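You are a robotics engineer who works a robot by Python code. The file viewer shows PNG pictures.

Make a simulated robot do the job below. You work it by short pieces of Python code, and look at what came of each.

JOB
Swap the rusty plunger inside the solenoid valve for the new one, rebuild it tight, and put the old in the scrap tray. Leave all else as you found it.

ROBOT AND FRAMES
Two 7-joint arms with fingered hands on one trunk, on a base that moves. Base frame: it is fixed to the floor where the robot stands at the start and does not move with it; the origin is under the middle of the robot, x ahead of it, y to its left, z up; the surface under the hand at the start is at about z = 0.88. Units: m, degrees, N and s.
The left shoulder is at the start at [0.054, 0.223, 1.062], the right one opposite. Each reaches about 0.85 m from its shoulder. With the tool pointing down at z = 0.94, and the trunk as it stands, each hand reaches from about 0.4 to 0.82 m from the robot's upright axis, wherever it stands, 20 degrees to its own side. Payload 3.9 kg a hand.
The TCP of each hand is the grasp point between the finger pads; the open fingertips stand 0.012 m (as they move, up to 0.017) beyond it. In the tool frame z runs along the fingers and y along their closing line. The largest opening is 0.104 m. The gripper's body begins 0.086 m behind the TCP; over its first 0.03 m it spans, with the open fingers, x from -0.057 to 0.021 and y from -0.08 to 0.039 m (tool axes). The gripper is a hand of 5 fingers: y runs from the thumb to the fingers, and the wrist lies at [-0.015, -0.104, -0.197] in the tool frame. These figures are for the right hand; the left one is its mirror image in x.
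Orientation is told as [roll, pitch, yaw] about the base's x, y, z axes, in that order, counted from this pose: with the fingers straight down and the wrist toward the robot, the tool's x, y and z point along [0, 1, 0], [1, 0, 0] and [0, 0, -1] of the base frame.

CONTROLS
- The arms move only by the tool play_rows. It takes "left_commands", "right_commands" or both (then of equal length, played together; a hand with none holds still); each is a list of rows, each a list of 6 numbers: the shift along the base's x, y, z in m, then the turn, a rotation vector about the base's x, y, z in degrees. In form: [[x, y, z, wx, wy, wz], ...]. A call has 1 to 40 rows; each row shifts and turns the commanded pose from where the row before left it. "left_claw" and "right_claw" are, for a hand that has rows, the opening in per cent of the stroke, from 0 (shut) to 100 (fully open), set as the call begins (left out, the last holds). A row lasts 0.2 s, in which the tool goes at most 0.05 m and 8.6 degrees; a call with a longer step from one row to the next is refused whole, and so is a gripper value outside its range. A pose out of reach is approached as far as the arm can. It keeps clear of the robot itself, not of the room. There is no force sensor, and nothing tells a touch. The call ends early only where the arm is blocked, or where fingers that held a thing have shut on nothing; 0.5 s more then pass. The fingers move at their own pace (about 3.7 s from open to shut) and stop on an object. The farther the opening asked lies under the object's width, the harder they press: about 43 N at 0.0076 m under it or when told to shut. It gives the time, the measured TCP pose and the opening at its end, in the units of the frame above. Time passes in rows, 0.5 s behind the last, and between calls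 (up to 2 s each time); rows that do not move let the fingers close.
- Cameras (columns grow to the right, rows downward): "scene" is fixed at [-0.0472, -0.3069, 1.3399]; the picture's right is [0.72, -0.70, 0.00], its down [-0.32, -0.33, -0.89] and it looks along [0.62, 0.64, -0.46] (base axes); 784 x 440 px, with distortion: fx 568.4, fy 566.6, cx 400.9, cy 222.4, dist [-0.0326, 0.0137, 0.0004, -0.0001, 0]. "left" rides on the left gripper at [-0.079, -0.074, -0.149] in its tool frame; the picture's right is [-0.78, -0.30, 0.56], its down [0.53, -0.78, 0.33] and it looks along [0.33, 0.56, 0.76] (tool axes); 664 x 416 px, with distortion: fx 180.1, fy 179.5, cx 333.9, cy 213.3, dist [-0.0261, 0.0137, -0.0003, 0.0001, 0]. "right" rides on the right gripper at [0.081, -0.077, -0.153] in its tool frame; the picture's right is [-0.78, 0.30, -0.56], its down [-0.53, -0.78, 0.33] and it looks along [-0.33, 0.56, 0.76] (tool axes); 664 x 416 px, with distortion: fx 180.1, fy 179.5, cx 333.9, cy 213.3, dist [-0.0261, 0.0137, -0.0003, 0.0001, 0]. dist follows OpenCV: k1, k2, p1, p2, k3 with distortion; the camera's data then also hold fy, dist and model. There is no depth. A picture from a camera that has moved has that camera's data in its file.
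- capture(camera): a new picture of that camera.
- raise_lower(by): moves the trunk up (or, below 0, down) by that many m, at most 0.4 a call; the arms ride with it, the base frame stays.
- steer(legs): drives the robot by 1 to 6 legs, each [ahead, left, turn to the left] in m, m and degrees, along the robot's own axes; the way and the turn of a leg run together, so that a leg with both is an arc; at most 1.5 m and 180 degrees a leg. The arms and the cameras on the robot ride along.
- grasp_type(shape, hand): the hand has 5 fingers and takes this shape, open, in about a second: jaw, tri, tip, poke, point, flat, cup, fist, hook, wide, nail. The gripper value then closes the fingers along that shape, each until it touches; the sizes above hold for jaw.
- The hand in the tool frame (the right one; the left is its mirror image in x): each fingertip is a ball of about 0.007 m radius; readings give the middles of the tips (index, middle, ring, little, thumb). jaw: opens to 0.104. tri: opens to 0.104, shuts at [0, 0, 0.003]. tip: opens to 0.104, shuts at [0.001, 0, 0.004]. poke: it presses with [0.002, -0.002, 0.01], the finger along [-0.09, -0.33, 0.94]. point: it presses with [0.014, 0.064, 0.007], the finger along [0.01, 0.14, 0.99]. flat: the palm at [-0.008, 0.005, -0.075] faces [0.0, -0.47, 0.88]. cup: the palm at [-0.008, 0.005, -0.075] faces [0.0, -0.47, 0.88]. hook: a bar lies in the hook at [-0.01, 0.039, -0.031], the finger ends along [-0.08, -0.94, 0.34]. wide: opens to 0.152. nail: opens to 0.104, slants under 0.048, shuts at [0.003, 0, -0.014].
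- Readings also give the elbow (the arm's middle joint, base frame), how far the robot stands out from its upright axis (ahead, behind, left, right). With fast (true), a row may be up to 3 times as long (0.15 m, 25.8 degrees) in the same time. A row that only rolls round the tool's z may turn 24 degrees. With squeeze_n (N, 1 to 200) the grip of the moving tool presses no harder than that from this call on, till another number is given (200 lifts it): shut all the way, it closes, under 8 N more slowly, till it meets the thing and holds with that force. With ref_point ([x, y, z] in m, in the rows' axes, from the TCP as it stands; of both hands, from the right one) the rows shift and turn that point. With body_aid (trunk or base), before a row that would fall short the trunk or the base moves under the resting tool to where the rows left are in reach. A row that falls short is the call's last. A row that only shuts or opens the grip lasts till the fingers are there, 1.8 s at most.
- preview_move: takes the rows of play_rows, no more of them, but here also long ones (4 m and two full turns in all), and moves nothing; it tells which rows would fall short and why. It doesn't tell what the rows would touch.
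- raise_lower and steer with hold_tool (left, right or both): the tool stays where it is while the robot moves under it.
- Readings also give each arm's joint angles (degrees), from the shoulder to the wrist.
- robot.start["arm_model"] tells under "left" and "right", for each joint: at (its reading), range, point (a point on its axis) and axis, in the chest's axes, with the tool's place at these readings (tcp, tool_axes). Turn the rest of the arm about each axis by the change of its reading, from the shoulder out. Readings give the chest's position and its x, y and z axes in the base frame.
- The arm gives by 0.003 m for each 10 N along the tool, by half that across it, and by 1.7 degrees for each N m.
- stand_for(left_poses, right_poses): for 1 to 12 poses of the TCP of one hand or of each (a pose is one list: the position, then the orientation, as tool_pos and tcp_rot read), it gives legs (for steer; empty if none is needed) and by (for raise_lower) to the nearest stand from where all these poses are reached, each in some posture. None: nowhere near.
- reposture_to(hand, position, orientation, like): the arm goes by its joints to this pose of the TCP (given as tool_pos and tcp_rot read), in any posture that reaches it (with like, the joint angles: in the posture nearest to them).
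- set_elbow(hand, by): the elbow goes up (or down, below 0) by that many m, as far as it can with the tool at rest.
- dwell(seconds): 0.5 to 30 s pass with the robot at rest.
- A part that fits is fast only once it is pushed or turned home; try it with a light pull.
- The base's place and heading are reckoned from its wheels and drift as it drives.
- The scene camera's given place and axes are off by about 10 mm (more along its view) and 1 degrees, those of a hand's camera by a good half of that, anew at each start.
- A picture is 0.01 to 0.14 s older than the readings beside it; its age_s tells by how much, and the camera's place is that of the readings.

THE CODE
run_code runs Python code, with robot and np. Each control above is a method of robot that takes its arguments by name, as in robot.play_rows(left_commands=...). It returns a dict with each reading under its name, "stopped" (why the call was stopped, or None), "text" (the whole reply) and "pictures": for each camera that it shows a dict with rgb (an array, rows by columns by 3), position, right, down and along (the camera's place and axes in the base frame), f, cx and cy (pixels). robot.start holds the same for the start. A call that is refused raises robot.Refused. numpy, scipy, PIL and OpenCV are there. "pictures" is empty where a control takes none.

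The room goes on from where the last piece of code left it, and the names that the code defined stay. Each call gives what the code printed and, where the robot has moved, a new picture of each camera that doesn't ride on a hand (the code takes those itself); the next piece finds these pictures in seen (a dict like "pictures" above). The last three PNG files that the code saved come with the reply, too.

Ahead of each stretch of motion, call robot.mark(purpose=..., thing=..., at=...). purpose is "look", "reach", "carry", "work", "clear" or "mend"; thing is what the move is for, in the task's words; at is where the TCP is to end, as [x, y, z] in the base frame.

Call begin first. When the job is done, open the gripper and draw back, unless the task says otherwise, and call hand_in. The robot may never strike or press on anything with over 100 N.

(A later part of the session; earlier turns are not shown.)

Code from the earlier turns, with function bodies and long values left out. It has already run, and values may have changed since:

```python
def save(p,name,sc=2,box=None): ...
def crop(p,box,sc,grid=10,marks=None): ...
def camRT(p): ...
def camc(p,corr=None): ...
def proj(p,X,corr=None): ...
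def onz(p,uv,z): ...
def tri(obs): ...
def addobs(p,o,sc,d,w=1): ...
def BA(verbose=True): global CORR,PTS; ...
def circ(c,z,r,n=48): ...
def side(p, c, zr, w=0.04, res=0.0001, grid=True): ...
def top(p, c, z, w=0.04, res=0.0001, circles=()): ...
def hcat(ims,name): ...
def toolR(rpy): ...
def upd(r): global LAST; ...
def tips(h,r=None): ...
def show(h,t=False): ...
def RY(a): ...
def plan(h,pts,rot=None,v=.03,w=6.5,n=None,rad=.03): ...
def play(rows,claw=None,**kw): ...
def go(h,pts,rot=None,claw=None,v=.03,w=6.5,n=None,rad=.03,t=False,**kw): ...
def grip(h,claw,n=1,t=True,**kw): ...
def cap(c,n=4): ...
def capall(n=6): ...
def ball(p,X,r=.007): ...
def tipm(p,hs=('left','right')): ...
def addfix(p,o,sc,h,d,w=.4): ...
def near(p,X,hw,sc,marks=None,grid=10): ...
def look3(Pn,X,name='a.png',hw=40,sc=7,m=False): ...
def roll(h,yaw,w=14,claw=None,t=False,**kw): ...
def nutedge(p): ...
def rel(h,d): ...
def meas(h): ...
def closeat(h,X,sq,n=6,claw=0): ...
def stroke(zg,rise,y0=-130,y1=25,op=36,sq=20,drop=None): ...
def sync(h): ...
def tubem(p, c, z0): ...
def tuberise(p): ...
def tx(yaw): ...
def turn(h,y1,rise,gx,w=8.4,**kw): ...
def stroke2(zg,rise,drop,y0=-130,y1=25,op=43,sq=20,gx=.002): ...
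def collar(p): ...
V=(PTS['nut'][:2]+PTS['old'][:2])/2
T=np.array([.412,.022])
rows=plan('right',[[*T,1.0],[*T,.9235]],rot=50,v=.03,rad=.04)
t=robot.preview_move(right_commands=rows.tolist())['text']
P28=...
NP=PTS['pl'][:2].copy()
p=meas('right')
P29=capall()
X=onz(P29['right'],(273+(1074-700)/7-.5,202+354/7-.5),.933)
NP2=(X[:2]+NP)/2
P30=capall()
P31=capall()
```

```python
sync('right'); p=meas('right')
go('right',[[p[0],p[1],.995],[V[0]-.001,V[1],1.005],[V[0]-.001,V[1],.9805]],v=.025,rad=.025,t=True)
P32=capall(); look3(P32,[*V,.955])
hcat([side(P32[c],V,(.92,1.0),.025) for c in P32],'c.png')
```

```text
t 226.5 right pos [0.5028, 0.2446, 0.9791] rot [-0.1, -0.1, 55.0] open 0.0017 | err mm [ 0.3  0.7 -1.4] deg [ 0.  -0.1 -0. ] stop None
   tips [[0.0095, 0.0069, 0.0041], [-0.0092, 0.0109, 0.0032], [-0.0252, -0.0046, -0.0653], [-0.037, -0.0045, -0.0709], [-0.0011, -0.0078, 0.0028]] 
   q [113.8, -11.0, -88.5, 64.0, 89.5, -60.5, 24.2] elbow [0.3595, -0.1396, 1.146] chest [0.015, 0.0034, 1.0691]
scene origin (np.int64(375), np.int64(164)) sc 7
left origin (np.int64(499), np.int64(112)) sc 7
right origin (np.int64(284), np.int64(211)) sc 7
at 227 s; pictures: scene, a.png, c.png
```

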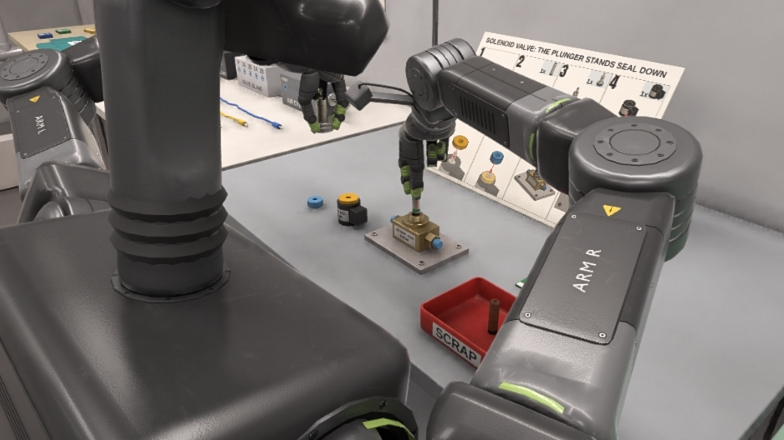

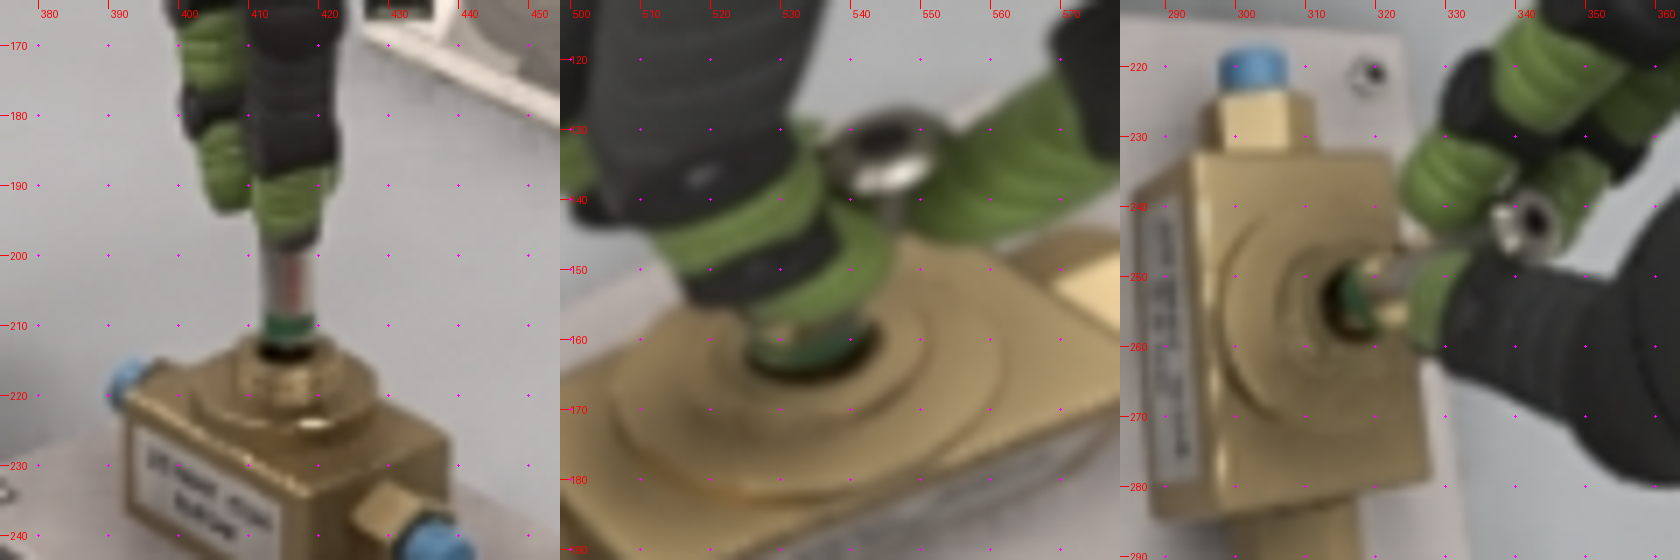

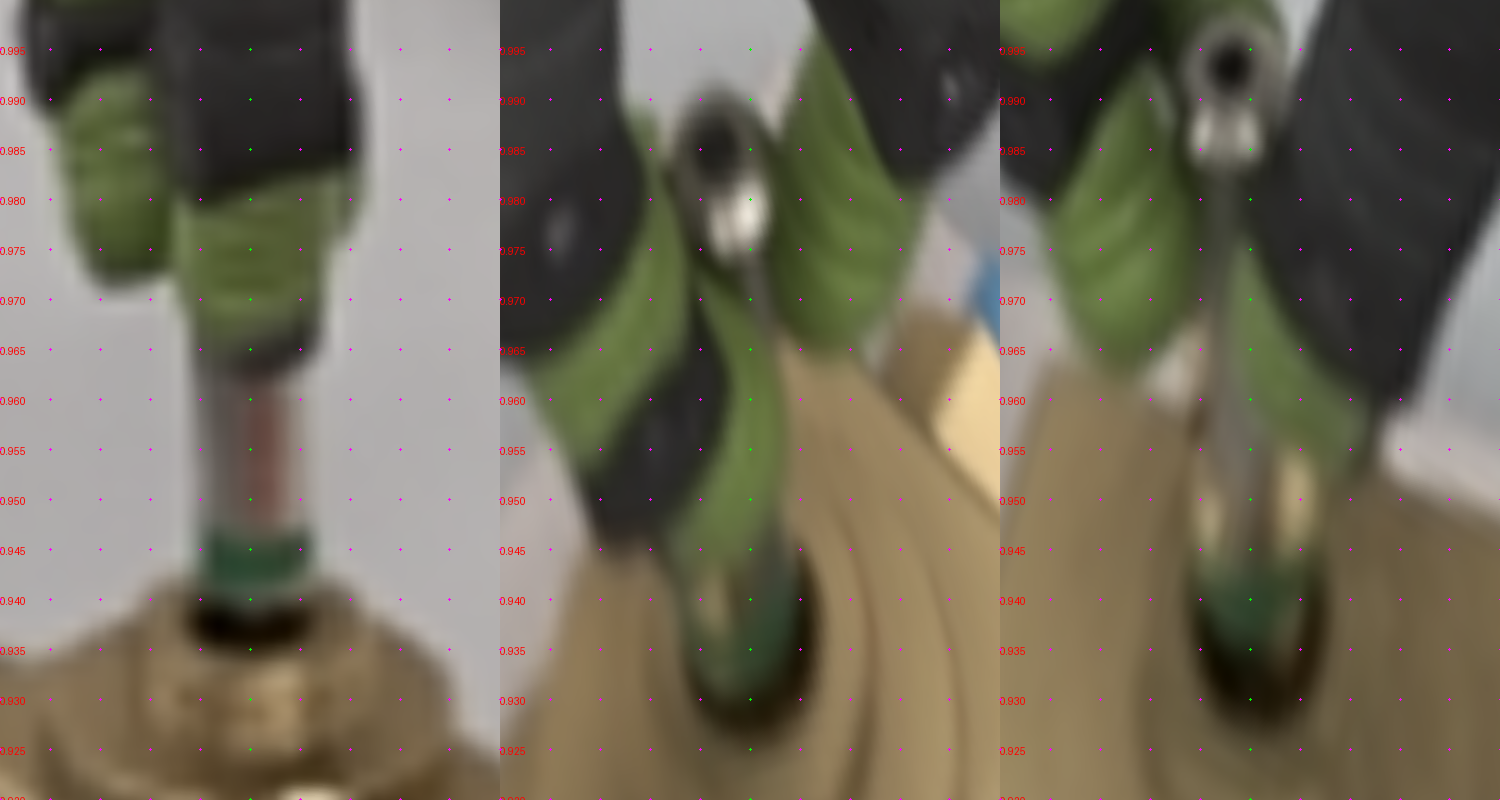

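```python
sync('right')
rows=[[-.0006,-.0002,-.0005,1.6,-.5,0],[-.0006,-.0001,-.001,1.6,-.5,0],[0,0,-.002,0,0,0],[0,0,-.0025,0,0,0],[0,0,-.0025,0,0,0],[0,0,-.0015,0,0,0]]
play({'right':rows},ref_point=[.001,0,-.037]); show('right',True)
P33=capall()
hcat([side(P33[c],V,(.92,1.0),.025) for c in P33],'c.png')
```

```text
t 228.2 right pos [0.5018, 0.2409, 0.9696] rot [1.2, -3.0, 54.7] open 0.0017 | err mm [ 0.2 -3.4  0.5] deg [-0.1  0.3 -0.3] stop None
   tips [[0.0095, 0.0069, 0.0041], [-0.0092, 0.0109, 0.0032], [-0.0252, -0.0046, -0.0653], [-0.037, -0.0045, -0.0709], [-0.0011, -0.0078, 0.0028]] 
   q [113.5, -7.9, -90.5, 69.5, 88.0, -55.5, 28.0] elbow [0.3666, -0.1587, 1.1422] chest [0.0165, 0.003, 1.0668]
at 228 s; pictures: scene, c.png
```

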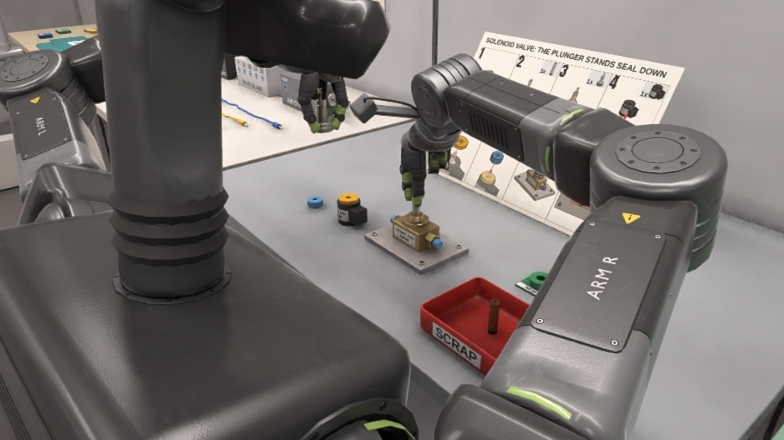

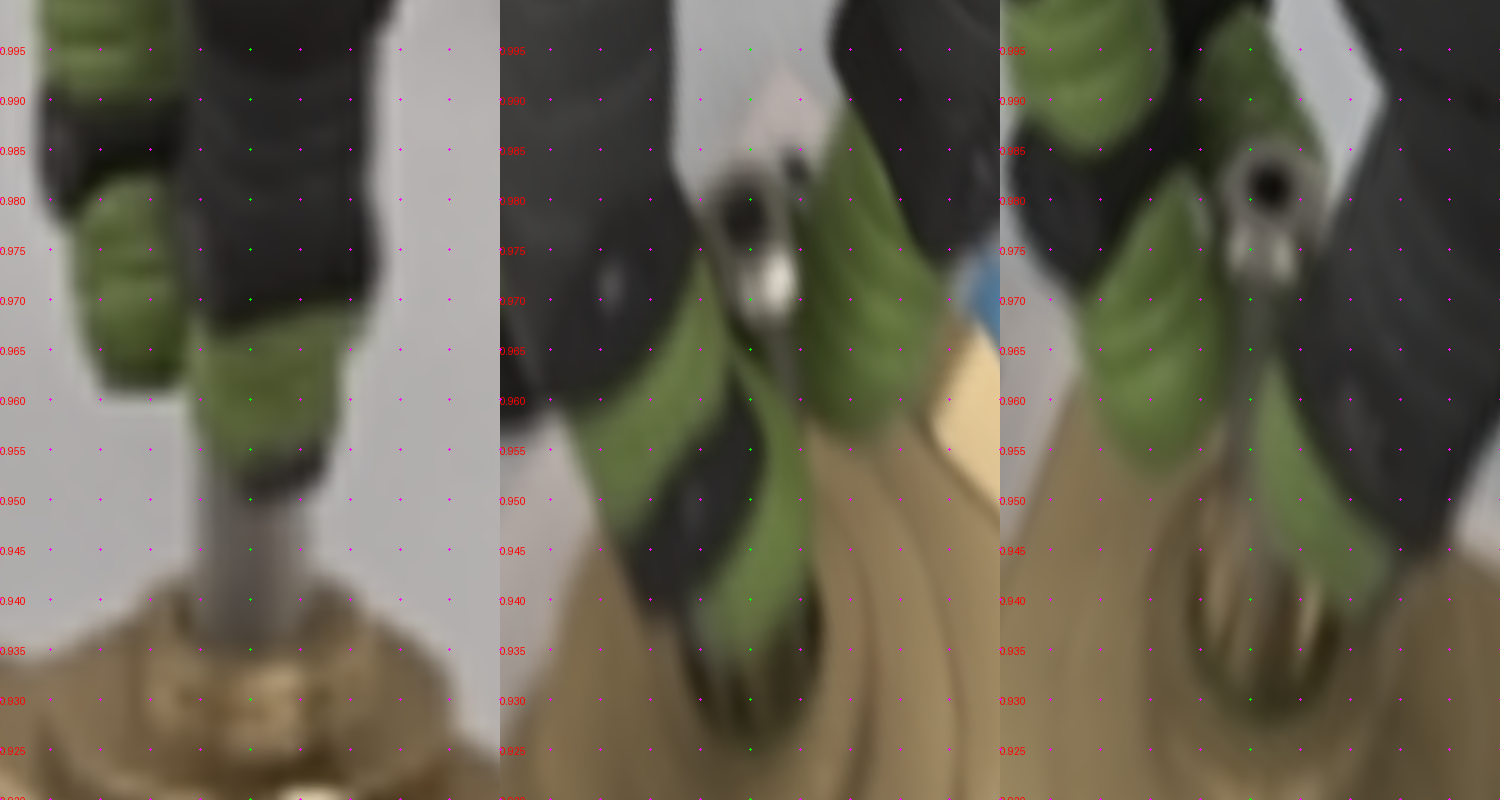

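```python
sync('right')
go('right',[rel('right',[-.0003,.0002,-.0085])],v=.003)
Pa=capall(4)
RPARK=np.array([.60,.09,.965])
robot.mark(purpose='clear',thing='new plunger',at=list(RPARK))
grip('right',26,t=False)
sync('right'); p=meas('right')
rows=plan('right',[[p[0],p[1],1.015],[.56,.15,1.01],RPARK],rot=80,v=.025,rad=.02)
t=robot.preview_move(right_commands=rows.tolist())['text']; print(t[:200])
if t.startswith('every row'):
    play({'right':rows}); show('right',True)
P34=capall(); 
hcat([side(Pa[c],V,(.92,1.0),.025) for c in Pa],'a.png')
hcat([side(P34[c],V,(.90,.99),.03) for c in P34],'c.png')
t=meas('left'); hcat([near(P34[c],t+[0,0,.02],40,7,tubem(P34[c],t,t[2]-.0125)) for c in P34],'b.png')
```

```text
t 229.2 right pos [0.5007, 0.2407, 0.9633] rot [1.2, -3.1, 54.8] open 0.0003 | err mm [-0.8 -0.4  2.2] deg [ 0.   0.2 -0.2] stop None
t 230.9 right pos [0.5007, 0.2416, 0.9604] rot [1.2, -3.2, 54.8] open 0.0282 | err mm [-0.8  0.5 -0.7] deg [ 0.1  0.1 -0.2] stop None
every row is in reach
right fingertips at the last pose, as now bent (base frame): [[0.595, 0.112, 0.962], [0.612, 0.109, 0.962], [0.624, 0.078, 1.023], [0.635, 0.075, 1.028], [0.597, 0.068, 0.963]]
t 233.8 right pos [0.6, 0.0903, 0.9664] rot [0.4, -0.1, 79.8] open 0.0282 | err mm [0.  0.3 1.4] deg [ 0.2  0.4 -0.2] stop None
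   tips [[0.0093, 0.0208, 0.0046], [-0.0075, 0.0215, 0.0043], [-0.025, -0.0069, -0.0568], [-0.0372, -0.0078, -0.0619], [-0.0014, -0.0226, 0.0024]] 
   q [104.3, 3.0, -78.3, 50.0, 106.9, -71.4, -33.6] elbow [0.3818, -0.2205, 1.0979] chest [0.0165, 0.003, 1.0683]
scene origin (np.int64(284), np.int64(73)) sc 7
left origin (np.int64(282), np.int64(195)) sc 7
right origin (np.int64(310), np.int64(-64)) sc 7
at 234 s; pictures: scene, a.png, c.png, b.png
```

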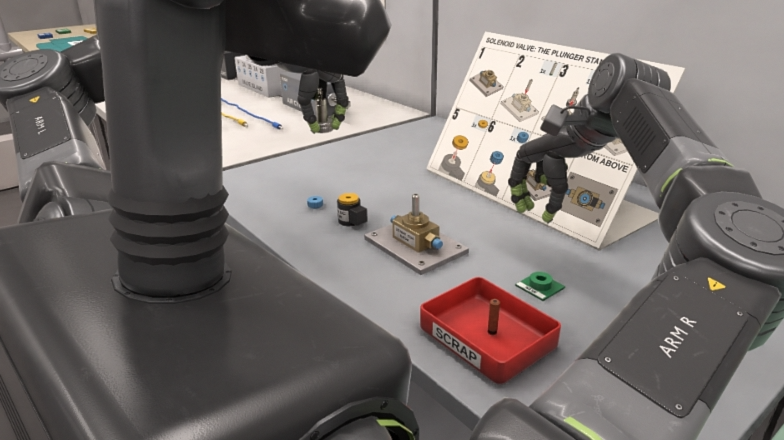

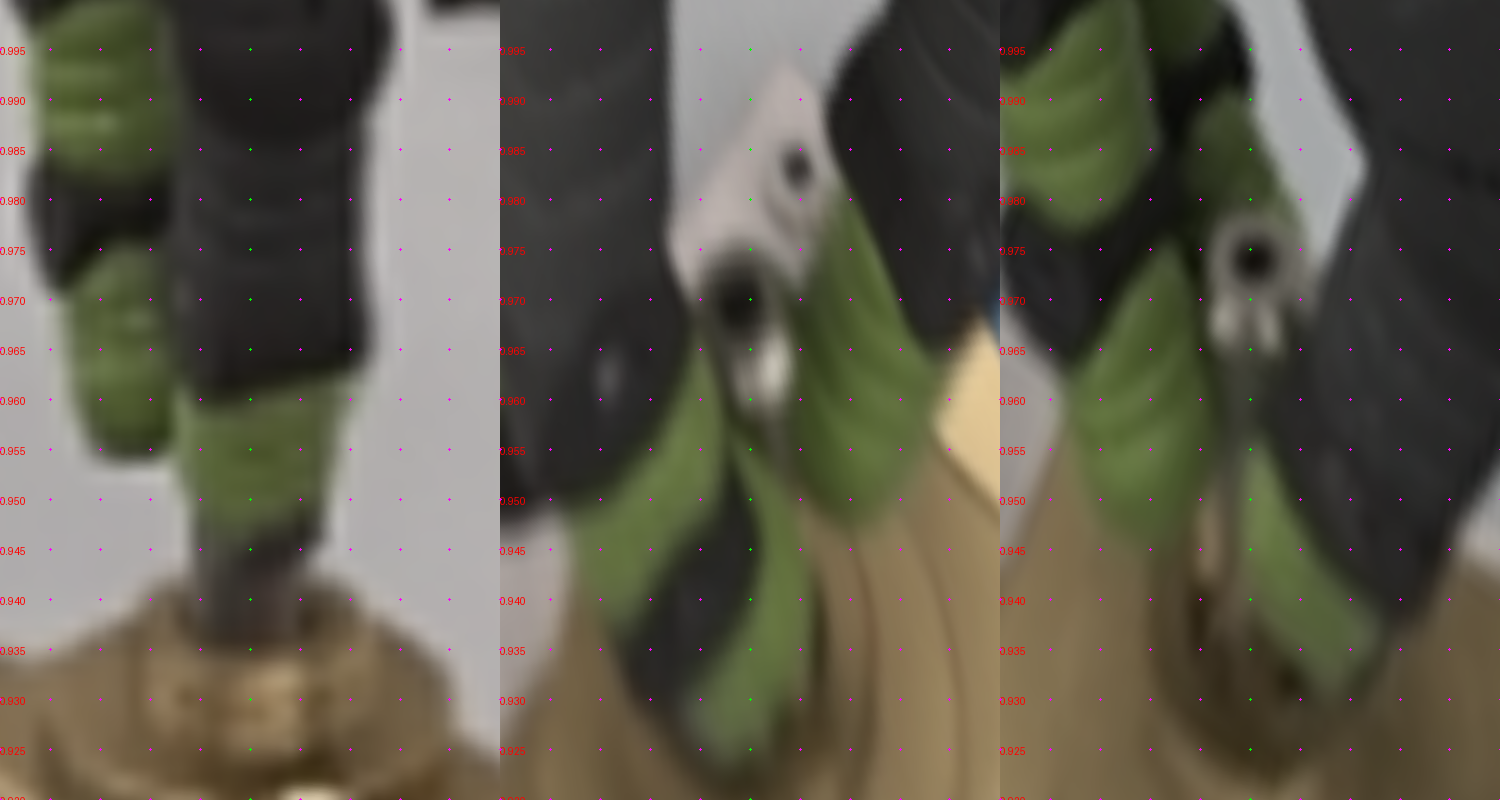

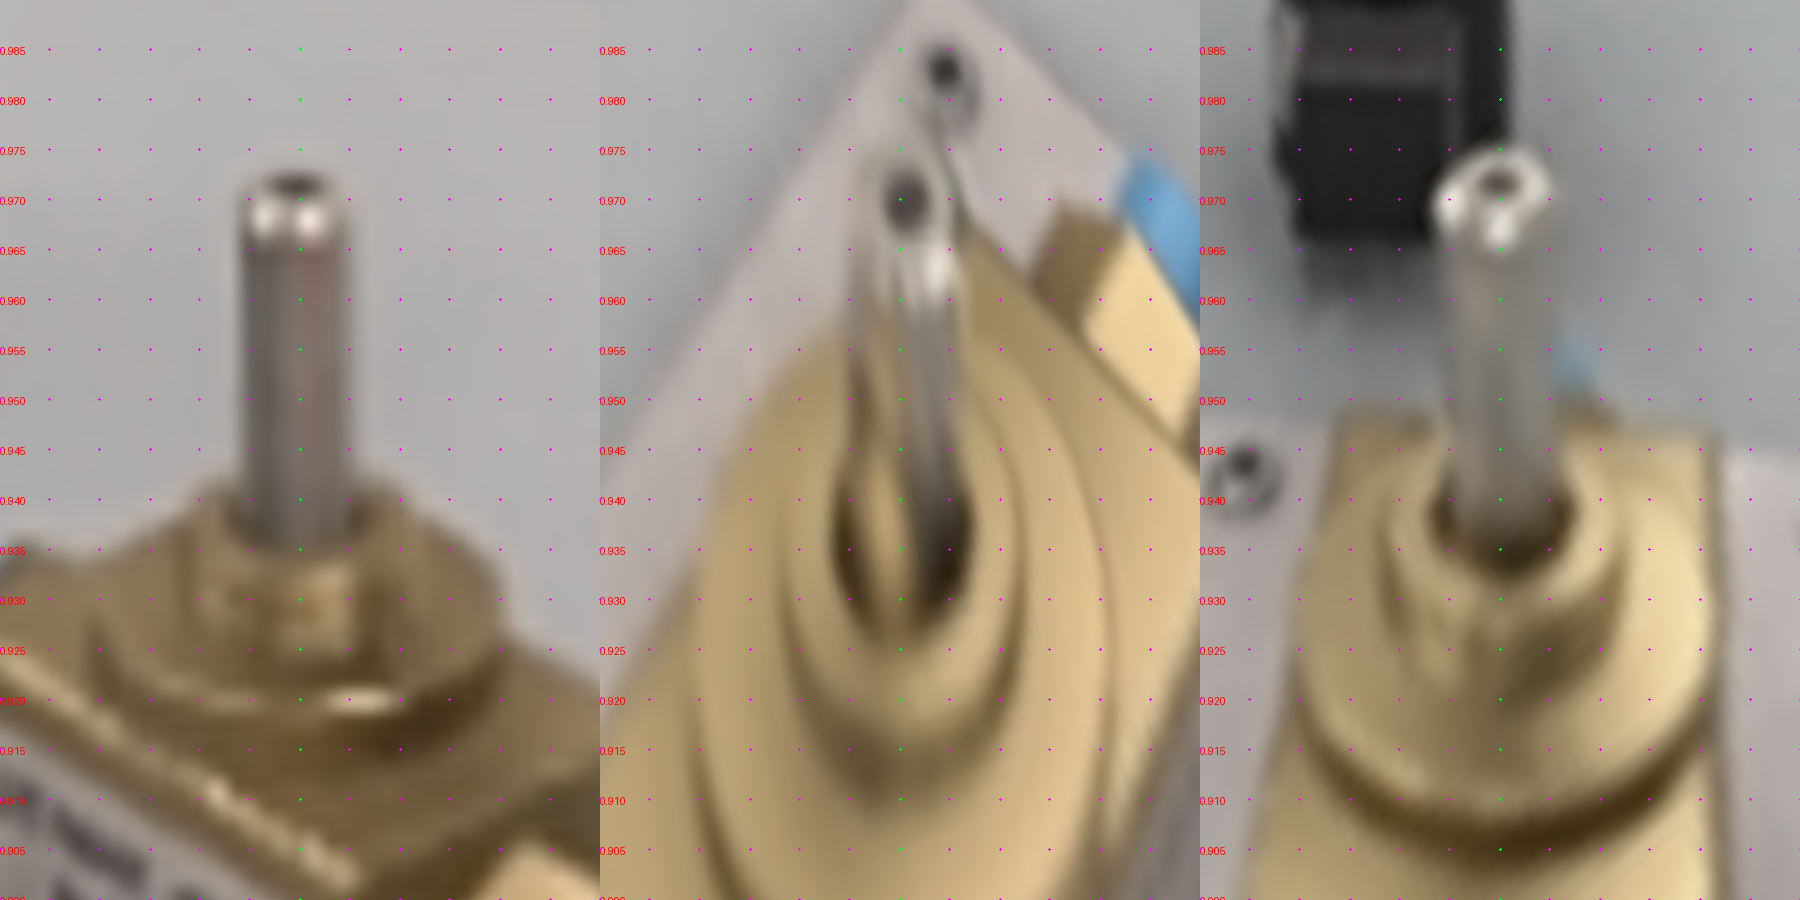

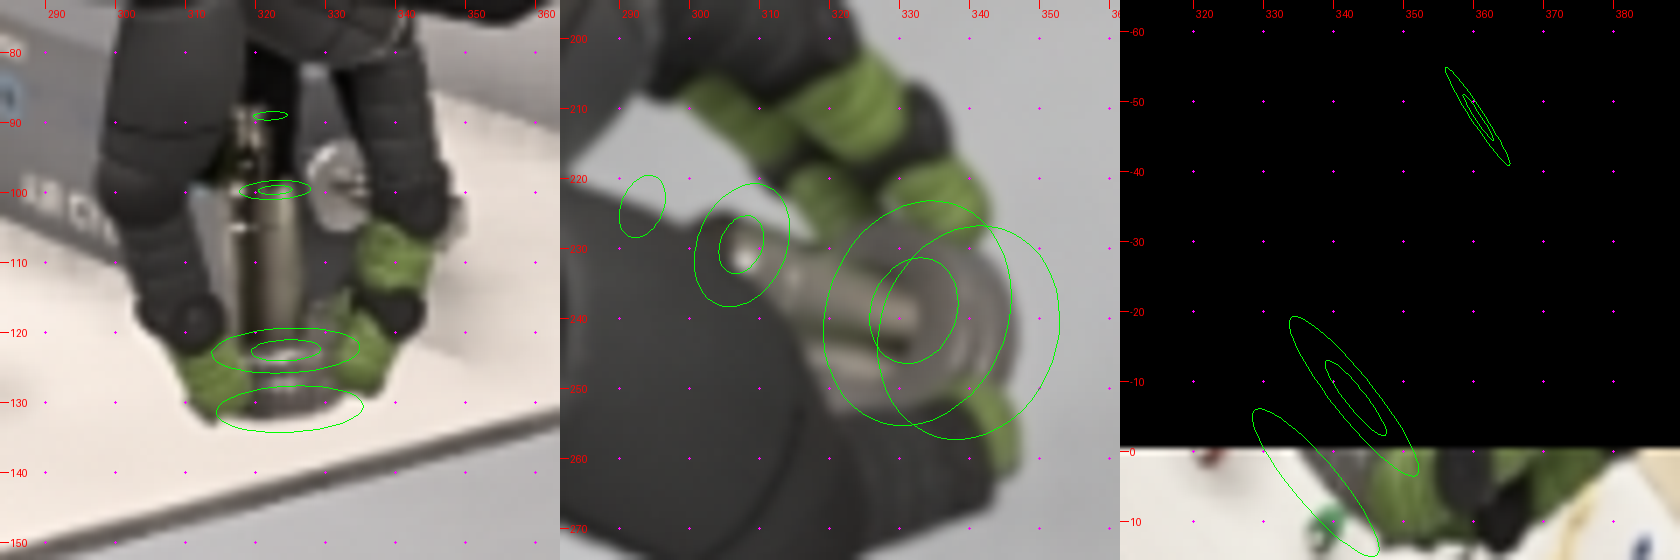

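```python
sync('left')
robot.mark(purpose='carry',thing='plunger tube over the new plunger',at=[V[0],V[1]-.003,.945])
go('left',[[V[0],V[1]-.003,1.035],[V[0],V[1]-.003,.989]],rot=0,v=.025,rad=.035,t=True)
P35=capall()
hcat([side(P35[c],V,(.93,1.06),.03) for c in P35],'c.png')
```

```text
t 236.8 left pos [0.5027, 0.2399, 0.9888] rot [-0.1, 0.1, 0.5] open 0.0237 | err mm [-0.8 -1.  -0.2] deg [-0.1  0.1  0.5] stop None
   tips [[-0.0096, 0.0162, 0.004], [0.009, 0.0232, 0.0025], [0.0254, -0.0043, -0.0663], [0.0372, -0.0067, -0.0706], [-0.0006, -0.0189, 0.0025]] 
   q [-27.2, 128.1, 47.5, 116.5, 86.4, -59.9, 62.1] elbow [0.1919, 0.4709, 1.2272] chest [0.0166, 0.0023, 1.0678]
at 237 s; pictures: scene, c.png
```

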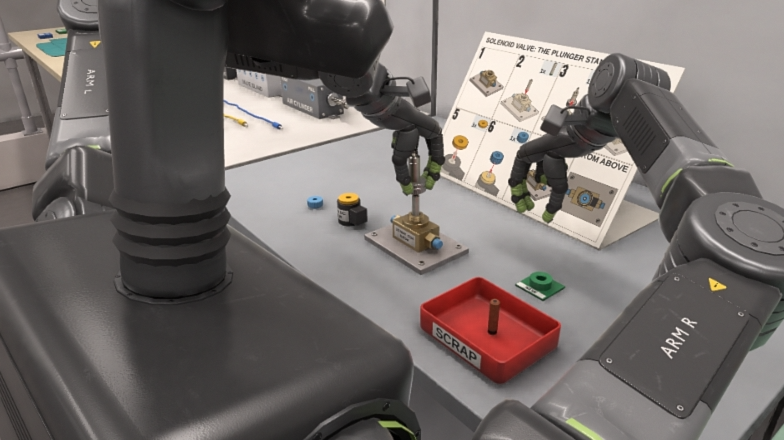

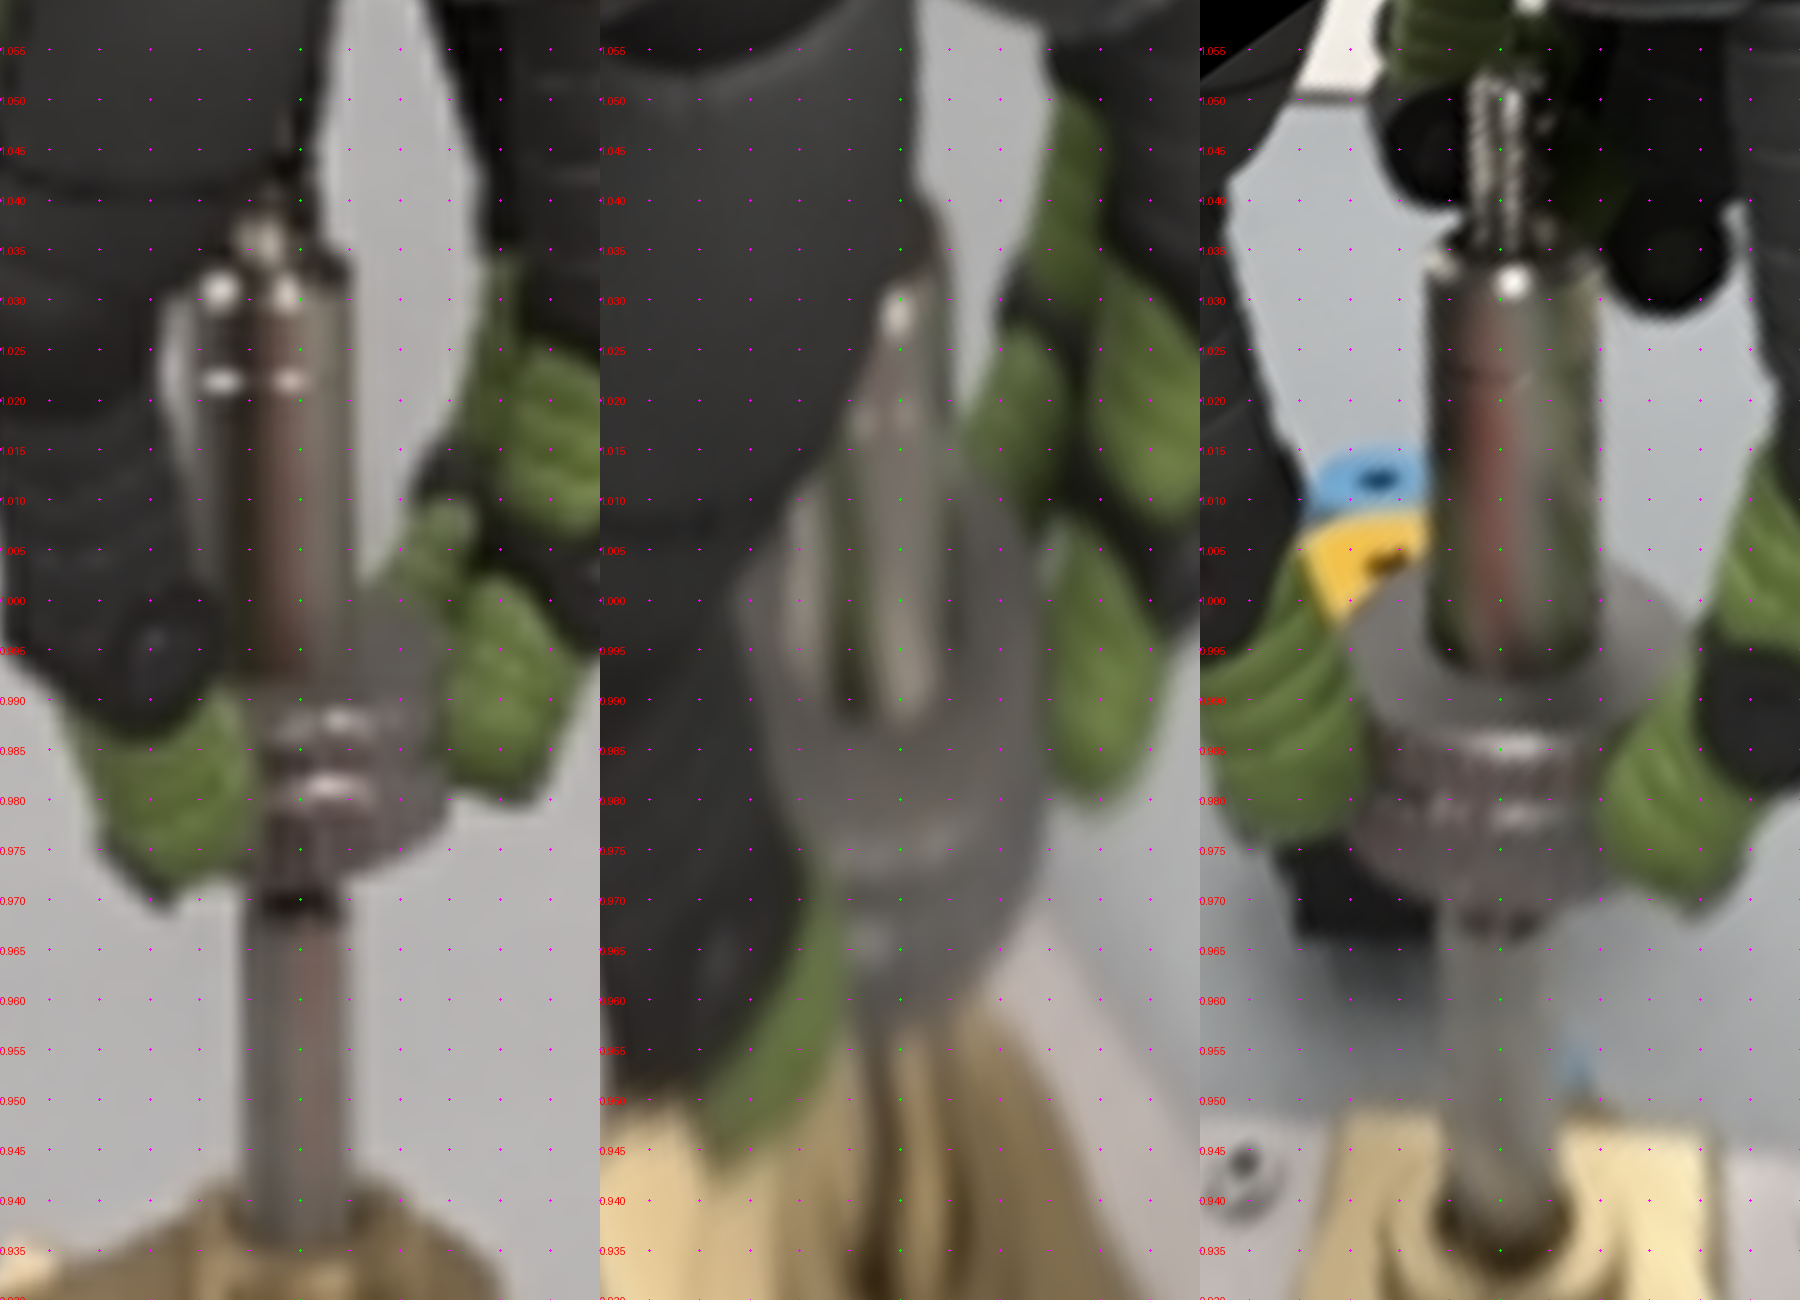

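```python
c=V+[.0011,.005]
hcat([near(P35[k],[*c,1.0],45,7,tubem(P35[k],c,.979)+tipm(P35[k],('left',))) for k in P35],'a.png')
p=P35['left']; crop(p,(290,180,440,330),6,marks=[proj(p,PTS[k]) for k in ['A','B','C','D','cA','cB','cC','cD','b1','b2']]).save('b.png')
```

```text
scene origin (np.int64(369), np.int64(131)) sc 7
left origin (np.int64(278), np.int64(195)) sc 7
right origin (np.int64(258), np.int64(36)) sc 7
at 237 s; pictures: a.png, b.png
```

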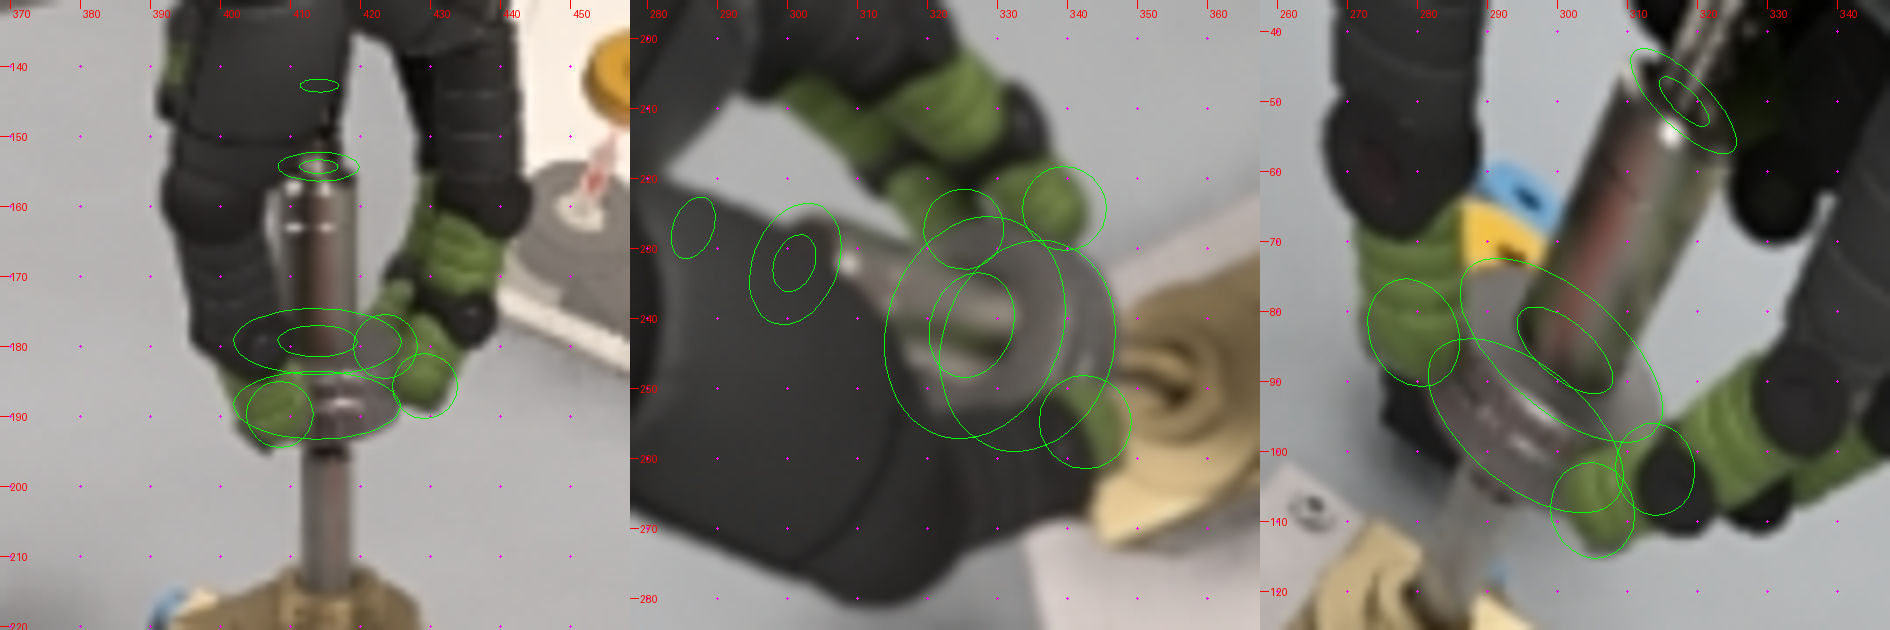

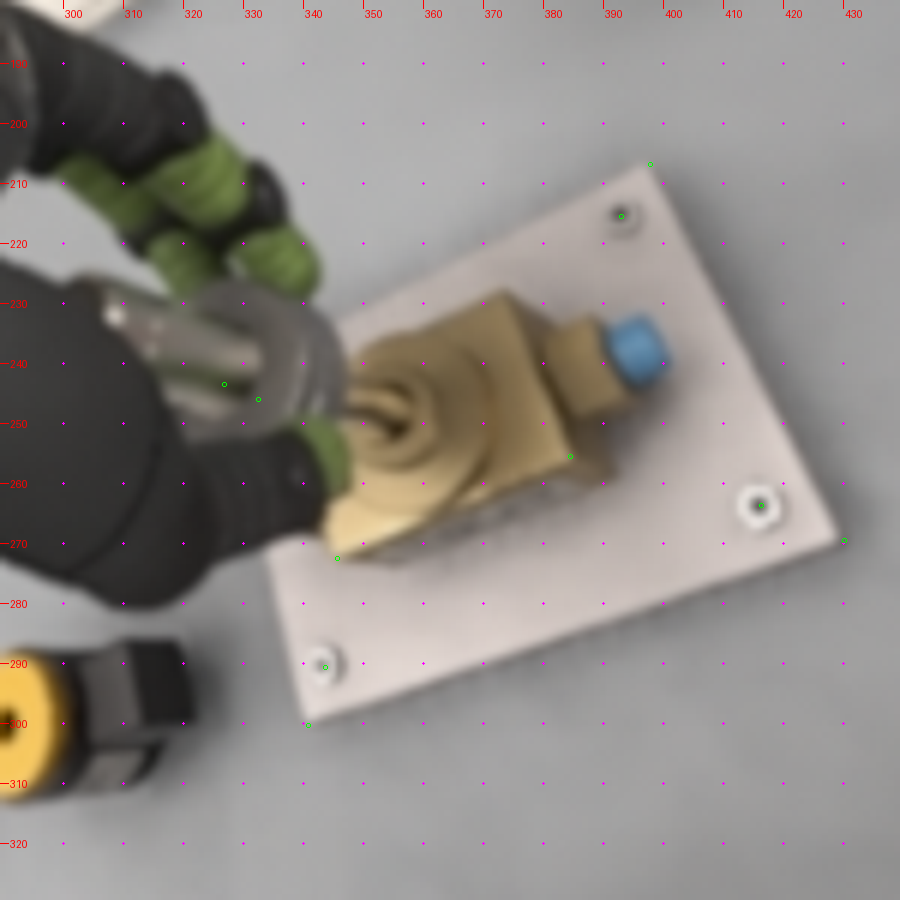

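```python
sync('left')
go('left',[rel('left',[-.001,-.0055,-.003]),rel('left',[-.001,-.0055,-.012])],v=.004,rad=.003,t=True)
P36=capall()
hcat([side(P36[c],V,(.92,1.05),.03) for c in P36],'c.png')
```

```text
t 238.2 left pos [0.5013, 0.2332, 0.9779] rot [-0.2, 0.0, 0.5] open 0.0236 | err mm [-0.4 -1.2  1.1] deg [-0.2 -0.   0.5] stop None
   tips [[-0.0096, 0.0162, 0.004], [0.0081, 0.0242, 0.0043], [0.0254, -0.0043, -0.0663], [0.0372, -0.0067, -0.0706], [0.0003, -0.0185, 0.0025]] 
   q [-28.3, 128.8, 46.9, 117.9, 84.2, -58.7, 64.9] elbow [0.194, 0.4683, 1.2288] chest [0.0166, 0.0023, 1.0678]
at 238 s; pictures: scene, c.png
```

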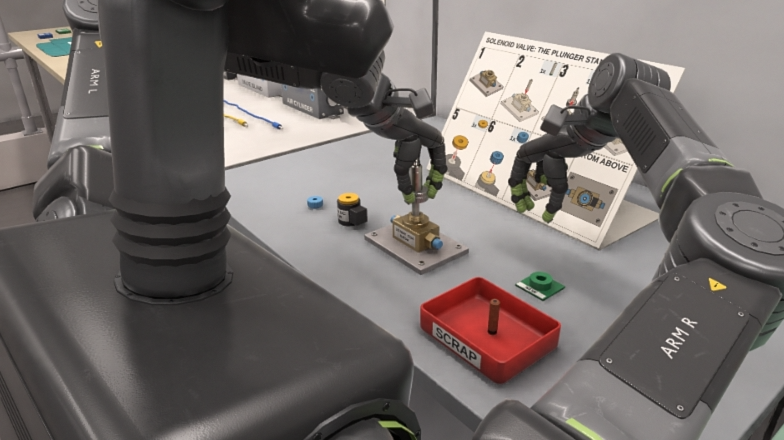

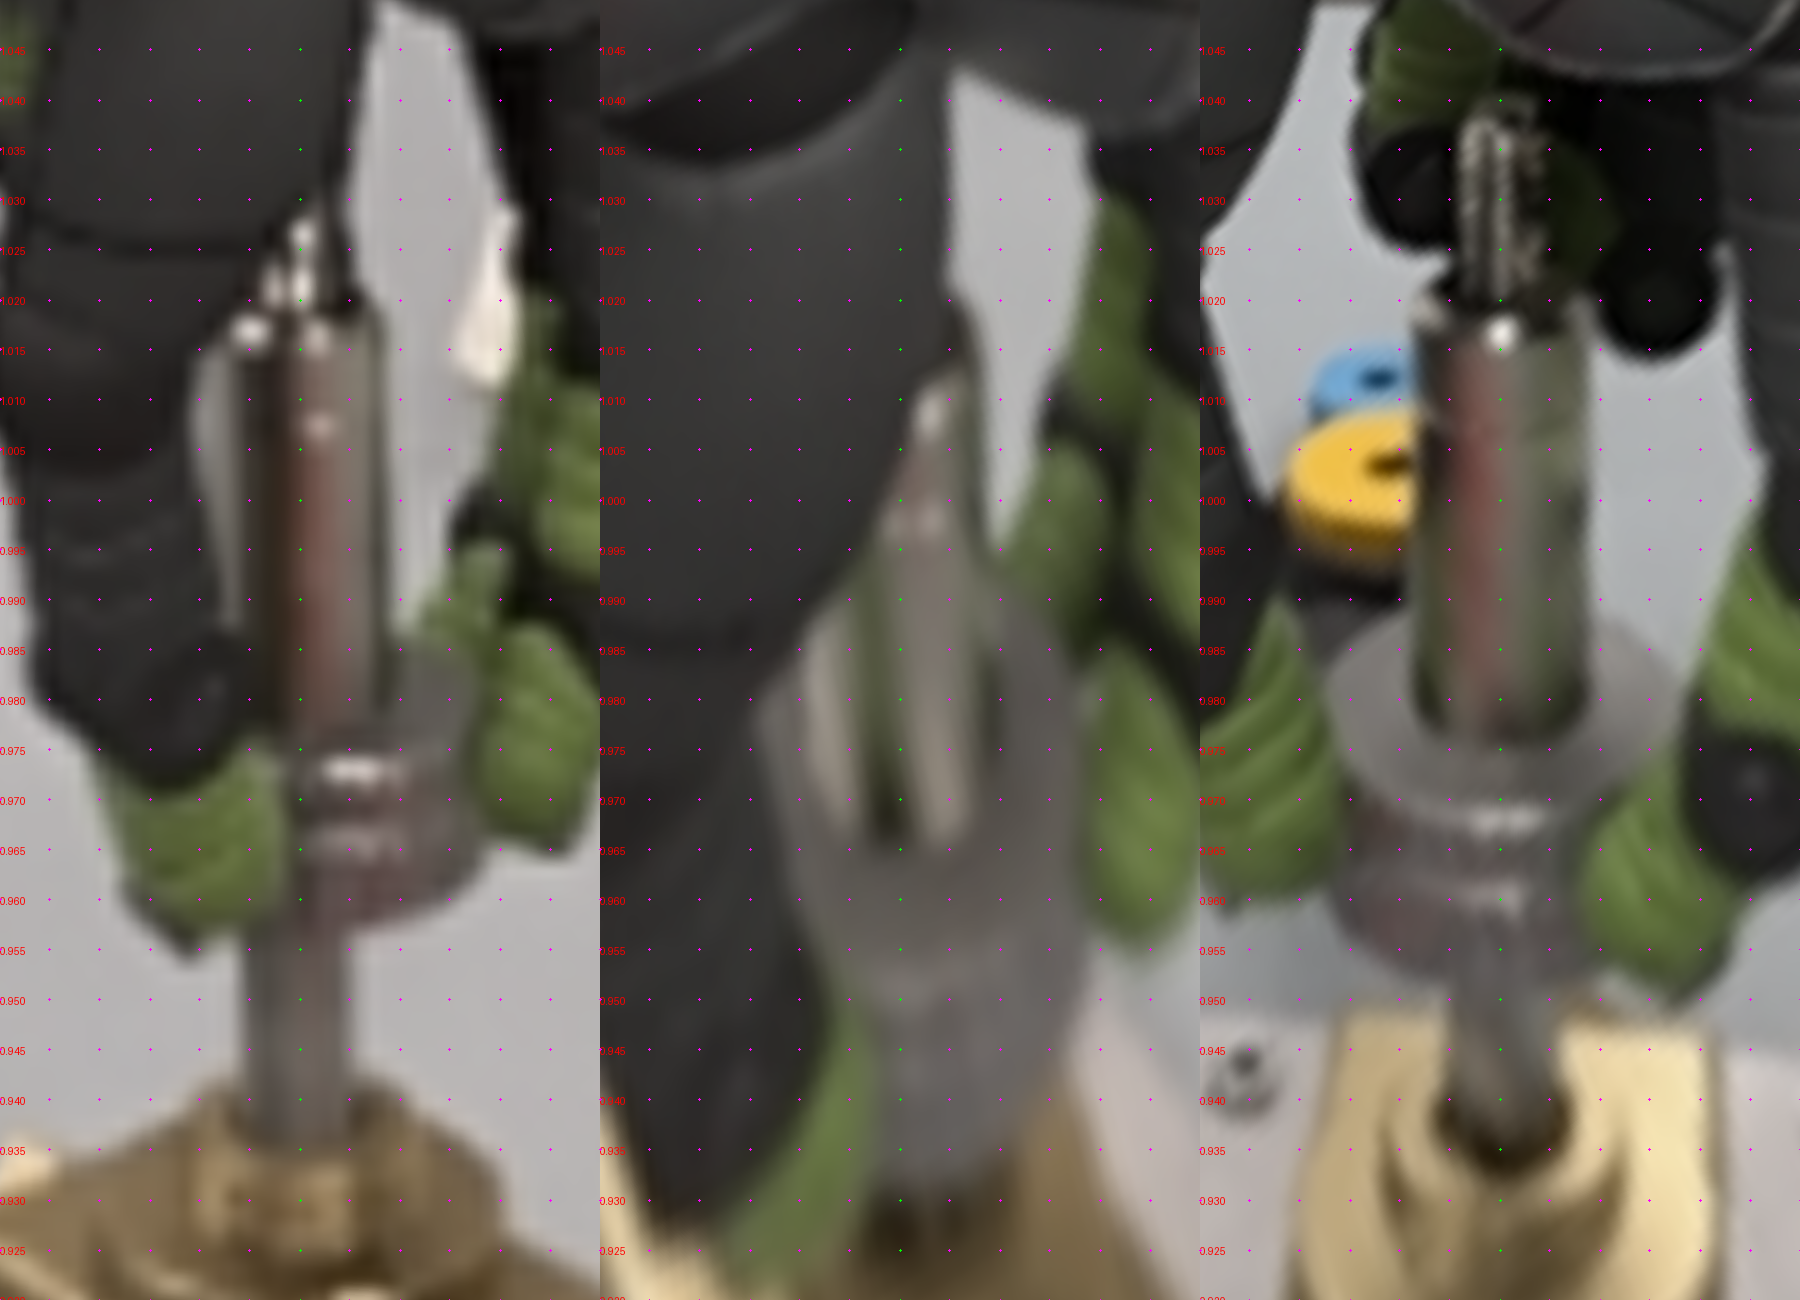

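```python
sync('left')
go('left',[rel('left',[0,0,-.0345])],v=.005,t=True)
P37=capall()
hcat([side(P37[c],V,(.91,1.02),.03) for c in P37],'c.png')
```

```text
t 240.3 left pos [0.502, 0.2352, 0.9449] rot [0.0, -0.3, 0.5] open 0.0243 | err mm [0.7 2.  1.5] deg [ 0.  -0.3  0.5] stop None
   tips [[-0.0096, 0.0156, 0.0036], [0.0081, 0.0242, 0.0043], [0.0254, -0.0043, -0.0663], [0.0372, -0.0067, -0.0706], [0.0002, -0.0181, 0.0024]] 
   q [-31.4, 128.7, 44.6, 119.8, 78.1, -55.9, 69.5] elbow [0.2041, 0.4706, 1.2191] chest [0.016, 0.0015, 1.0672]
at 240 s; pictures: scene, c.png
```

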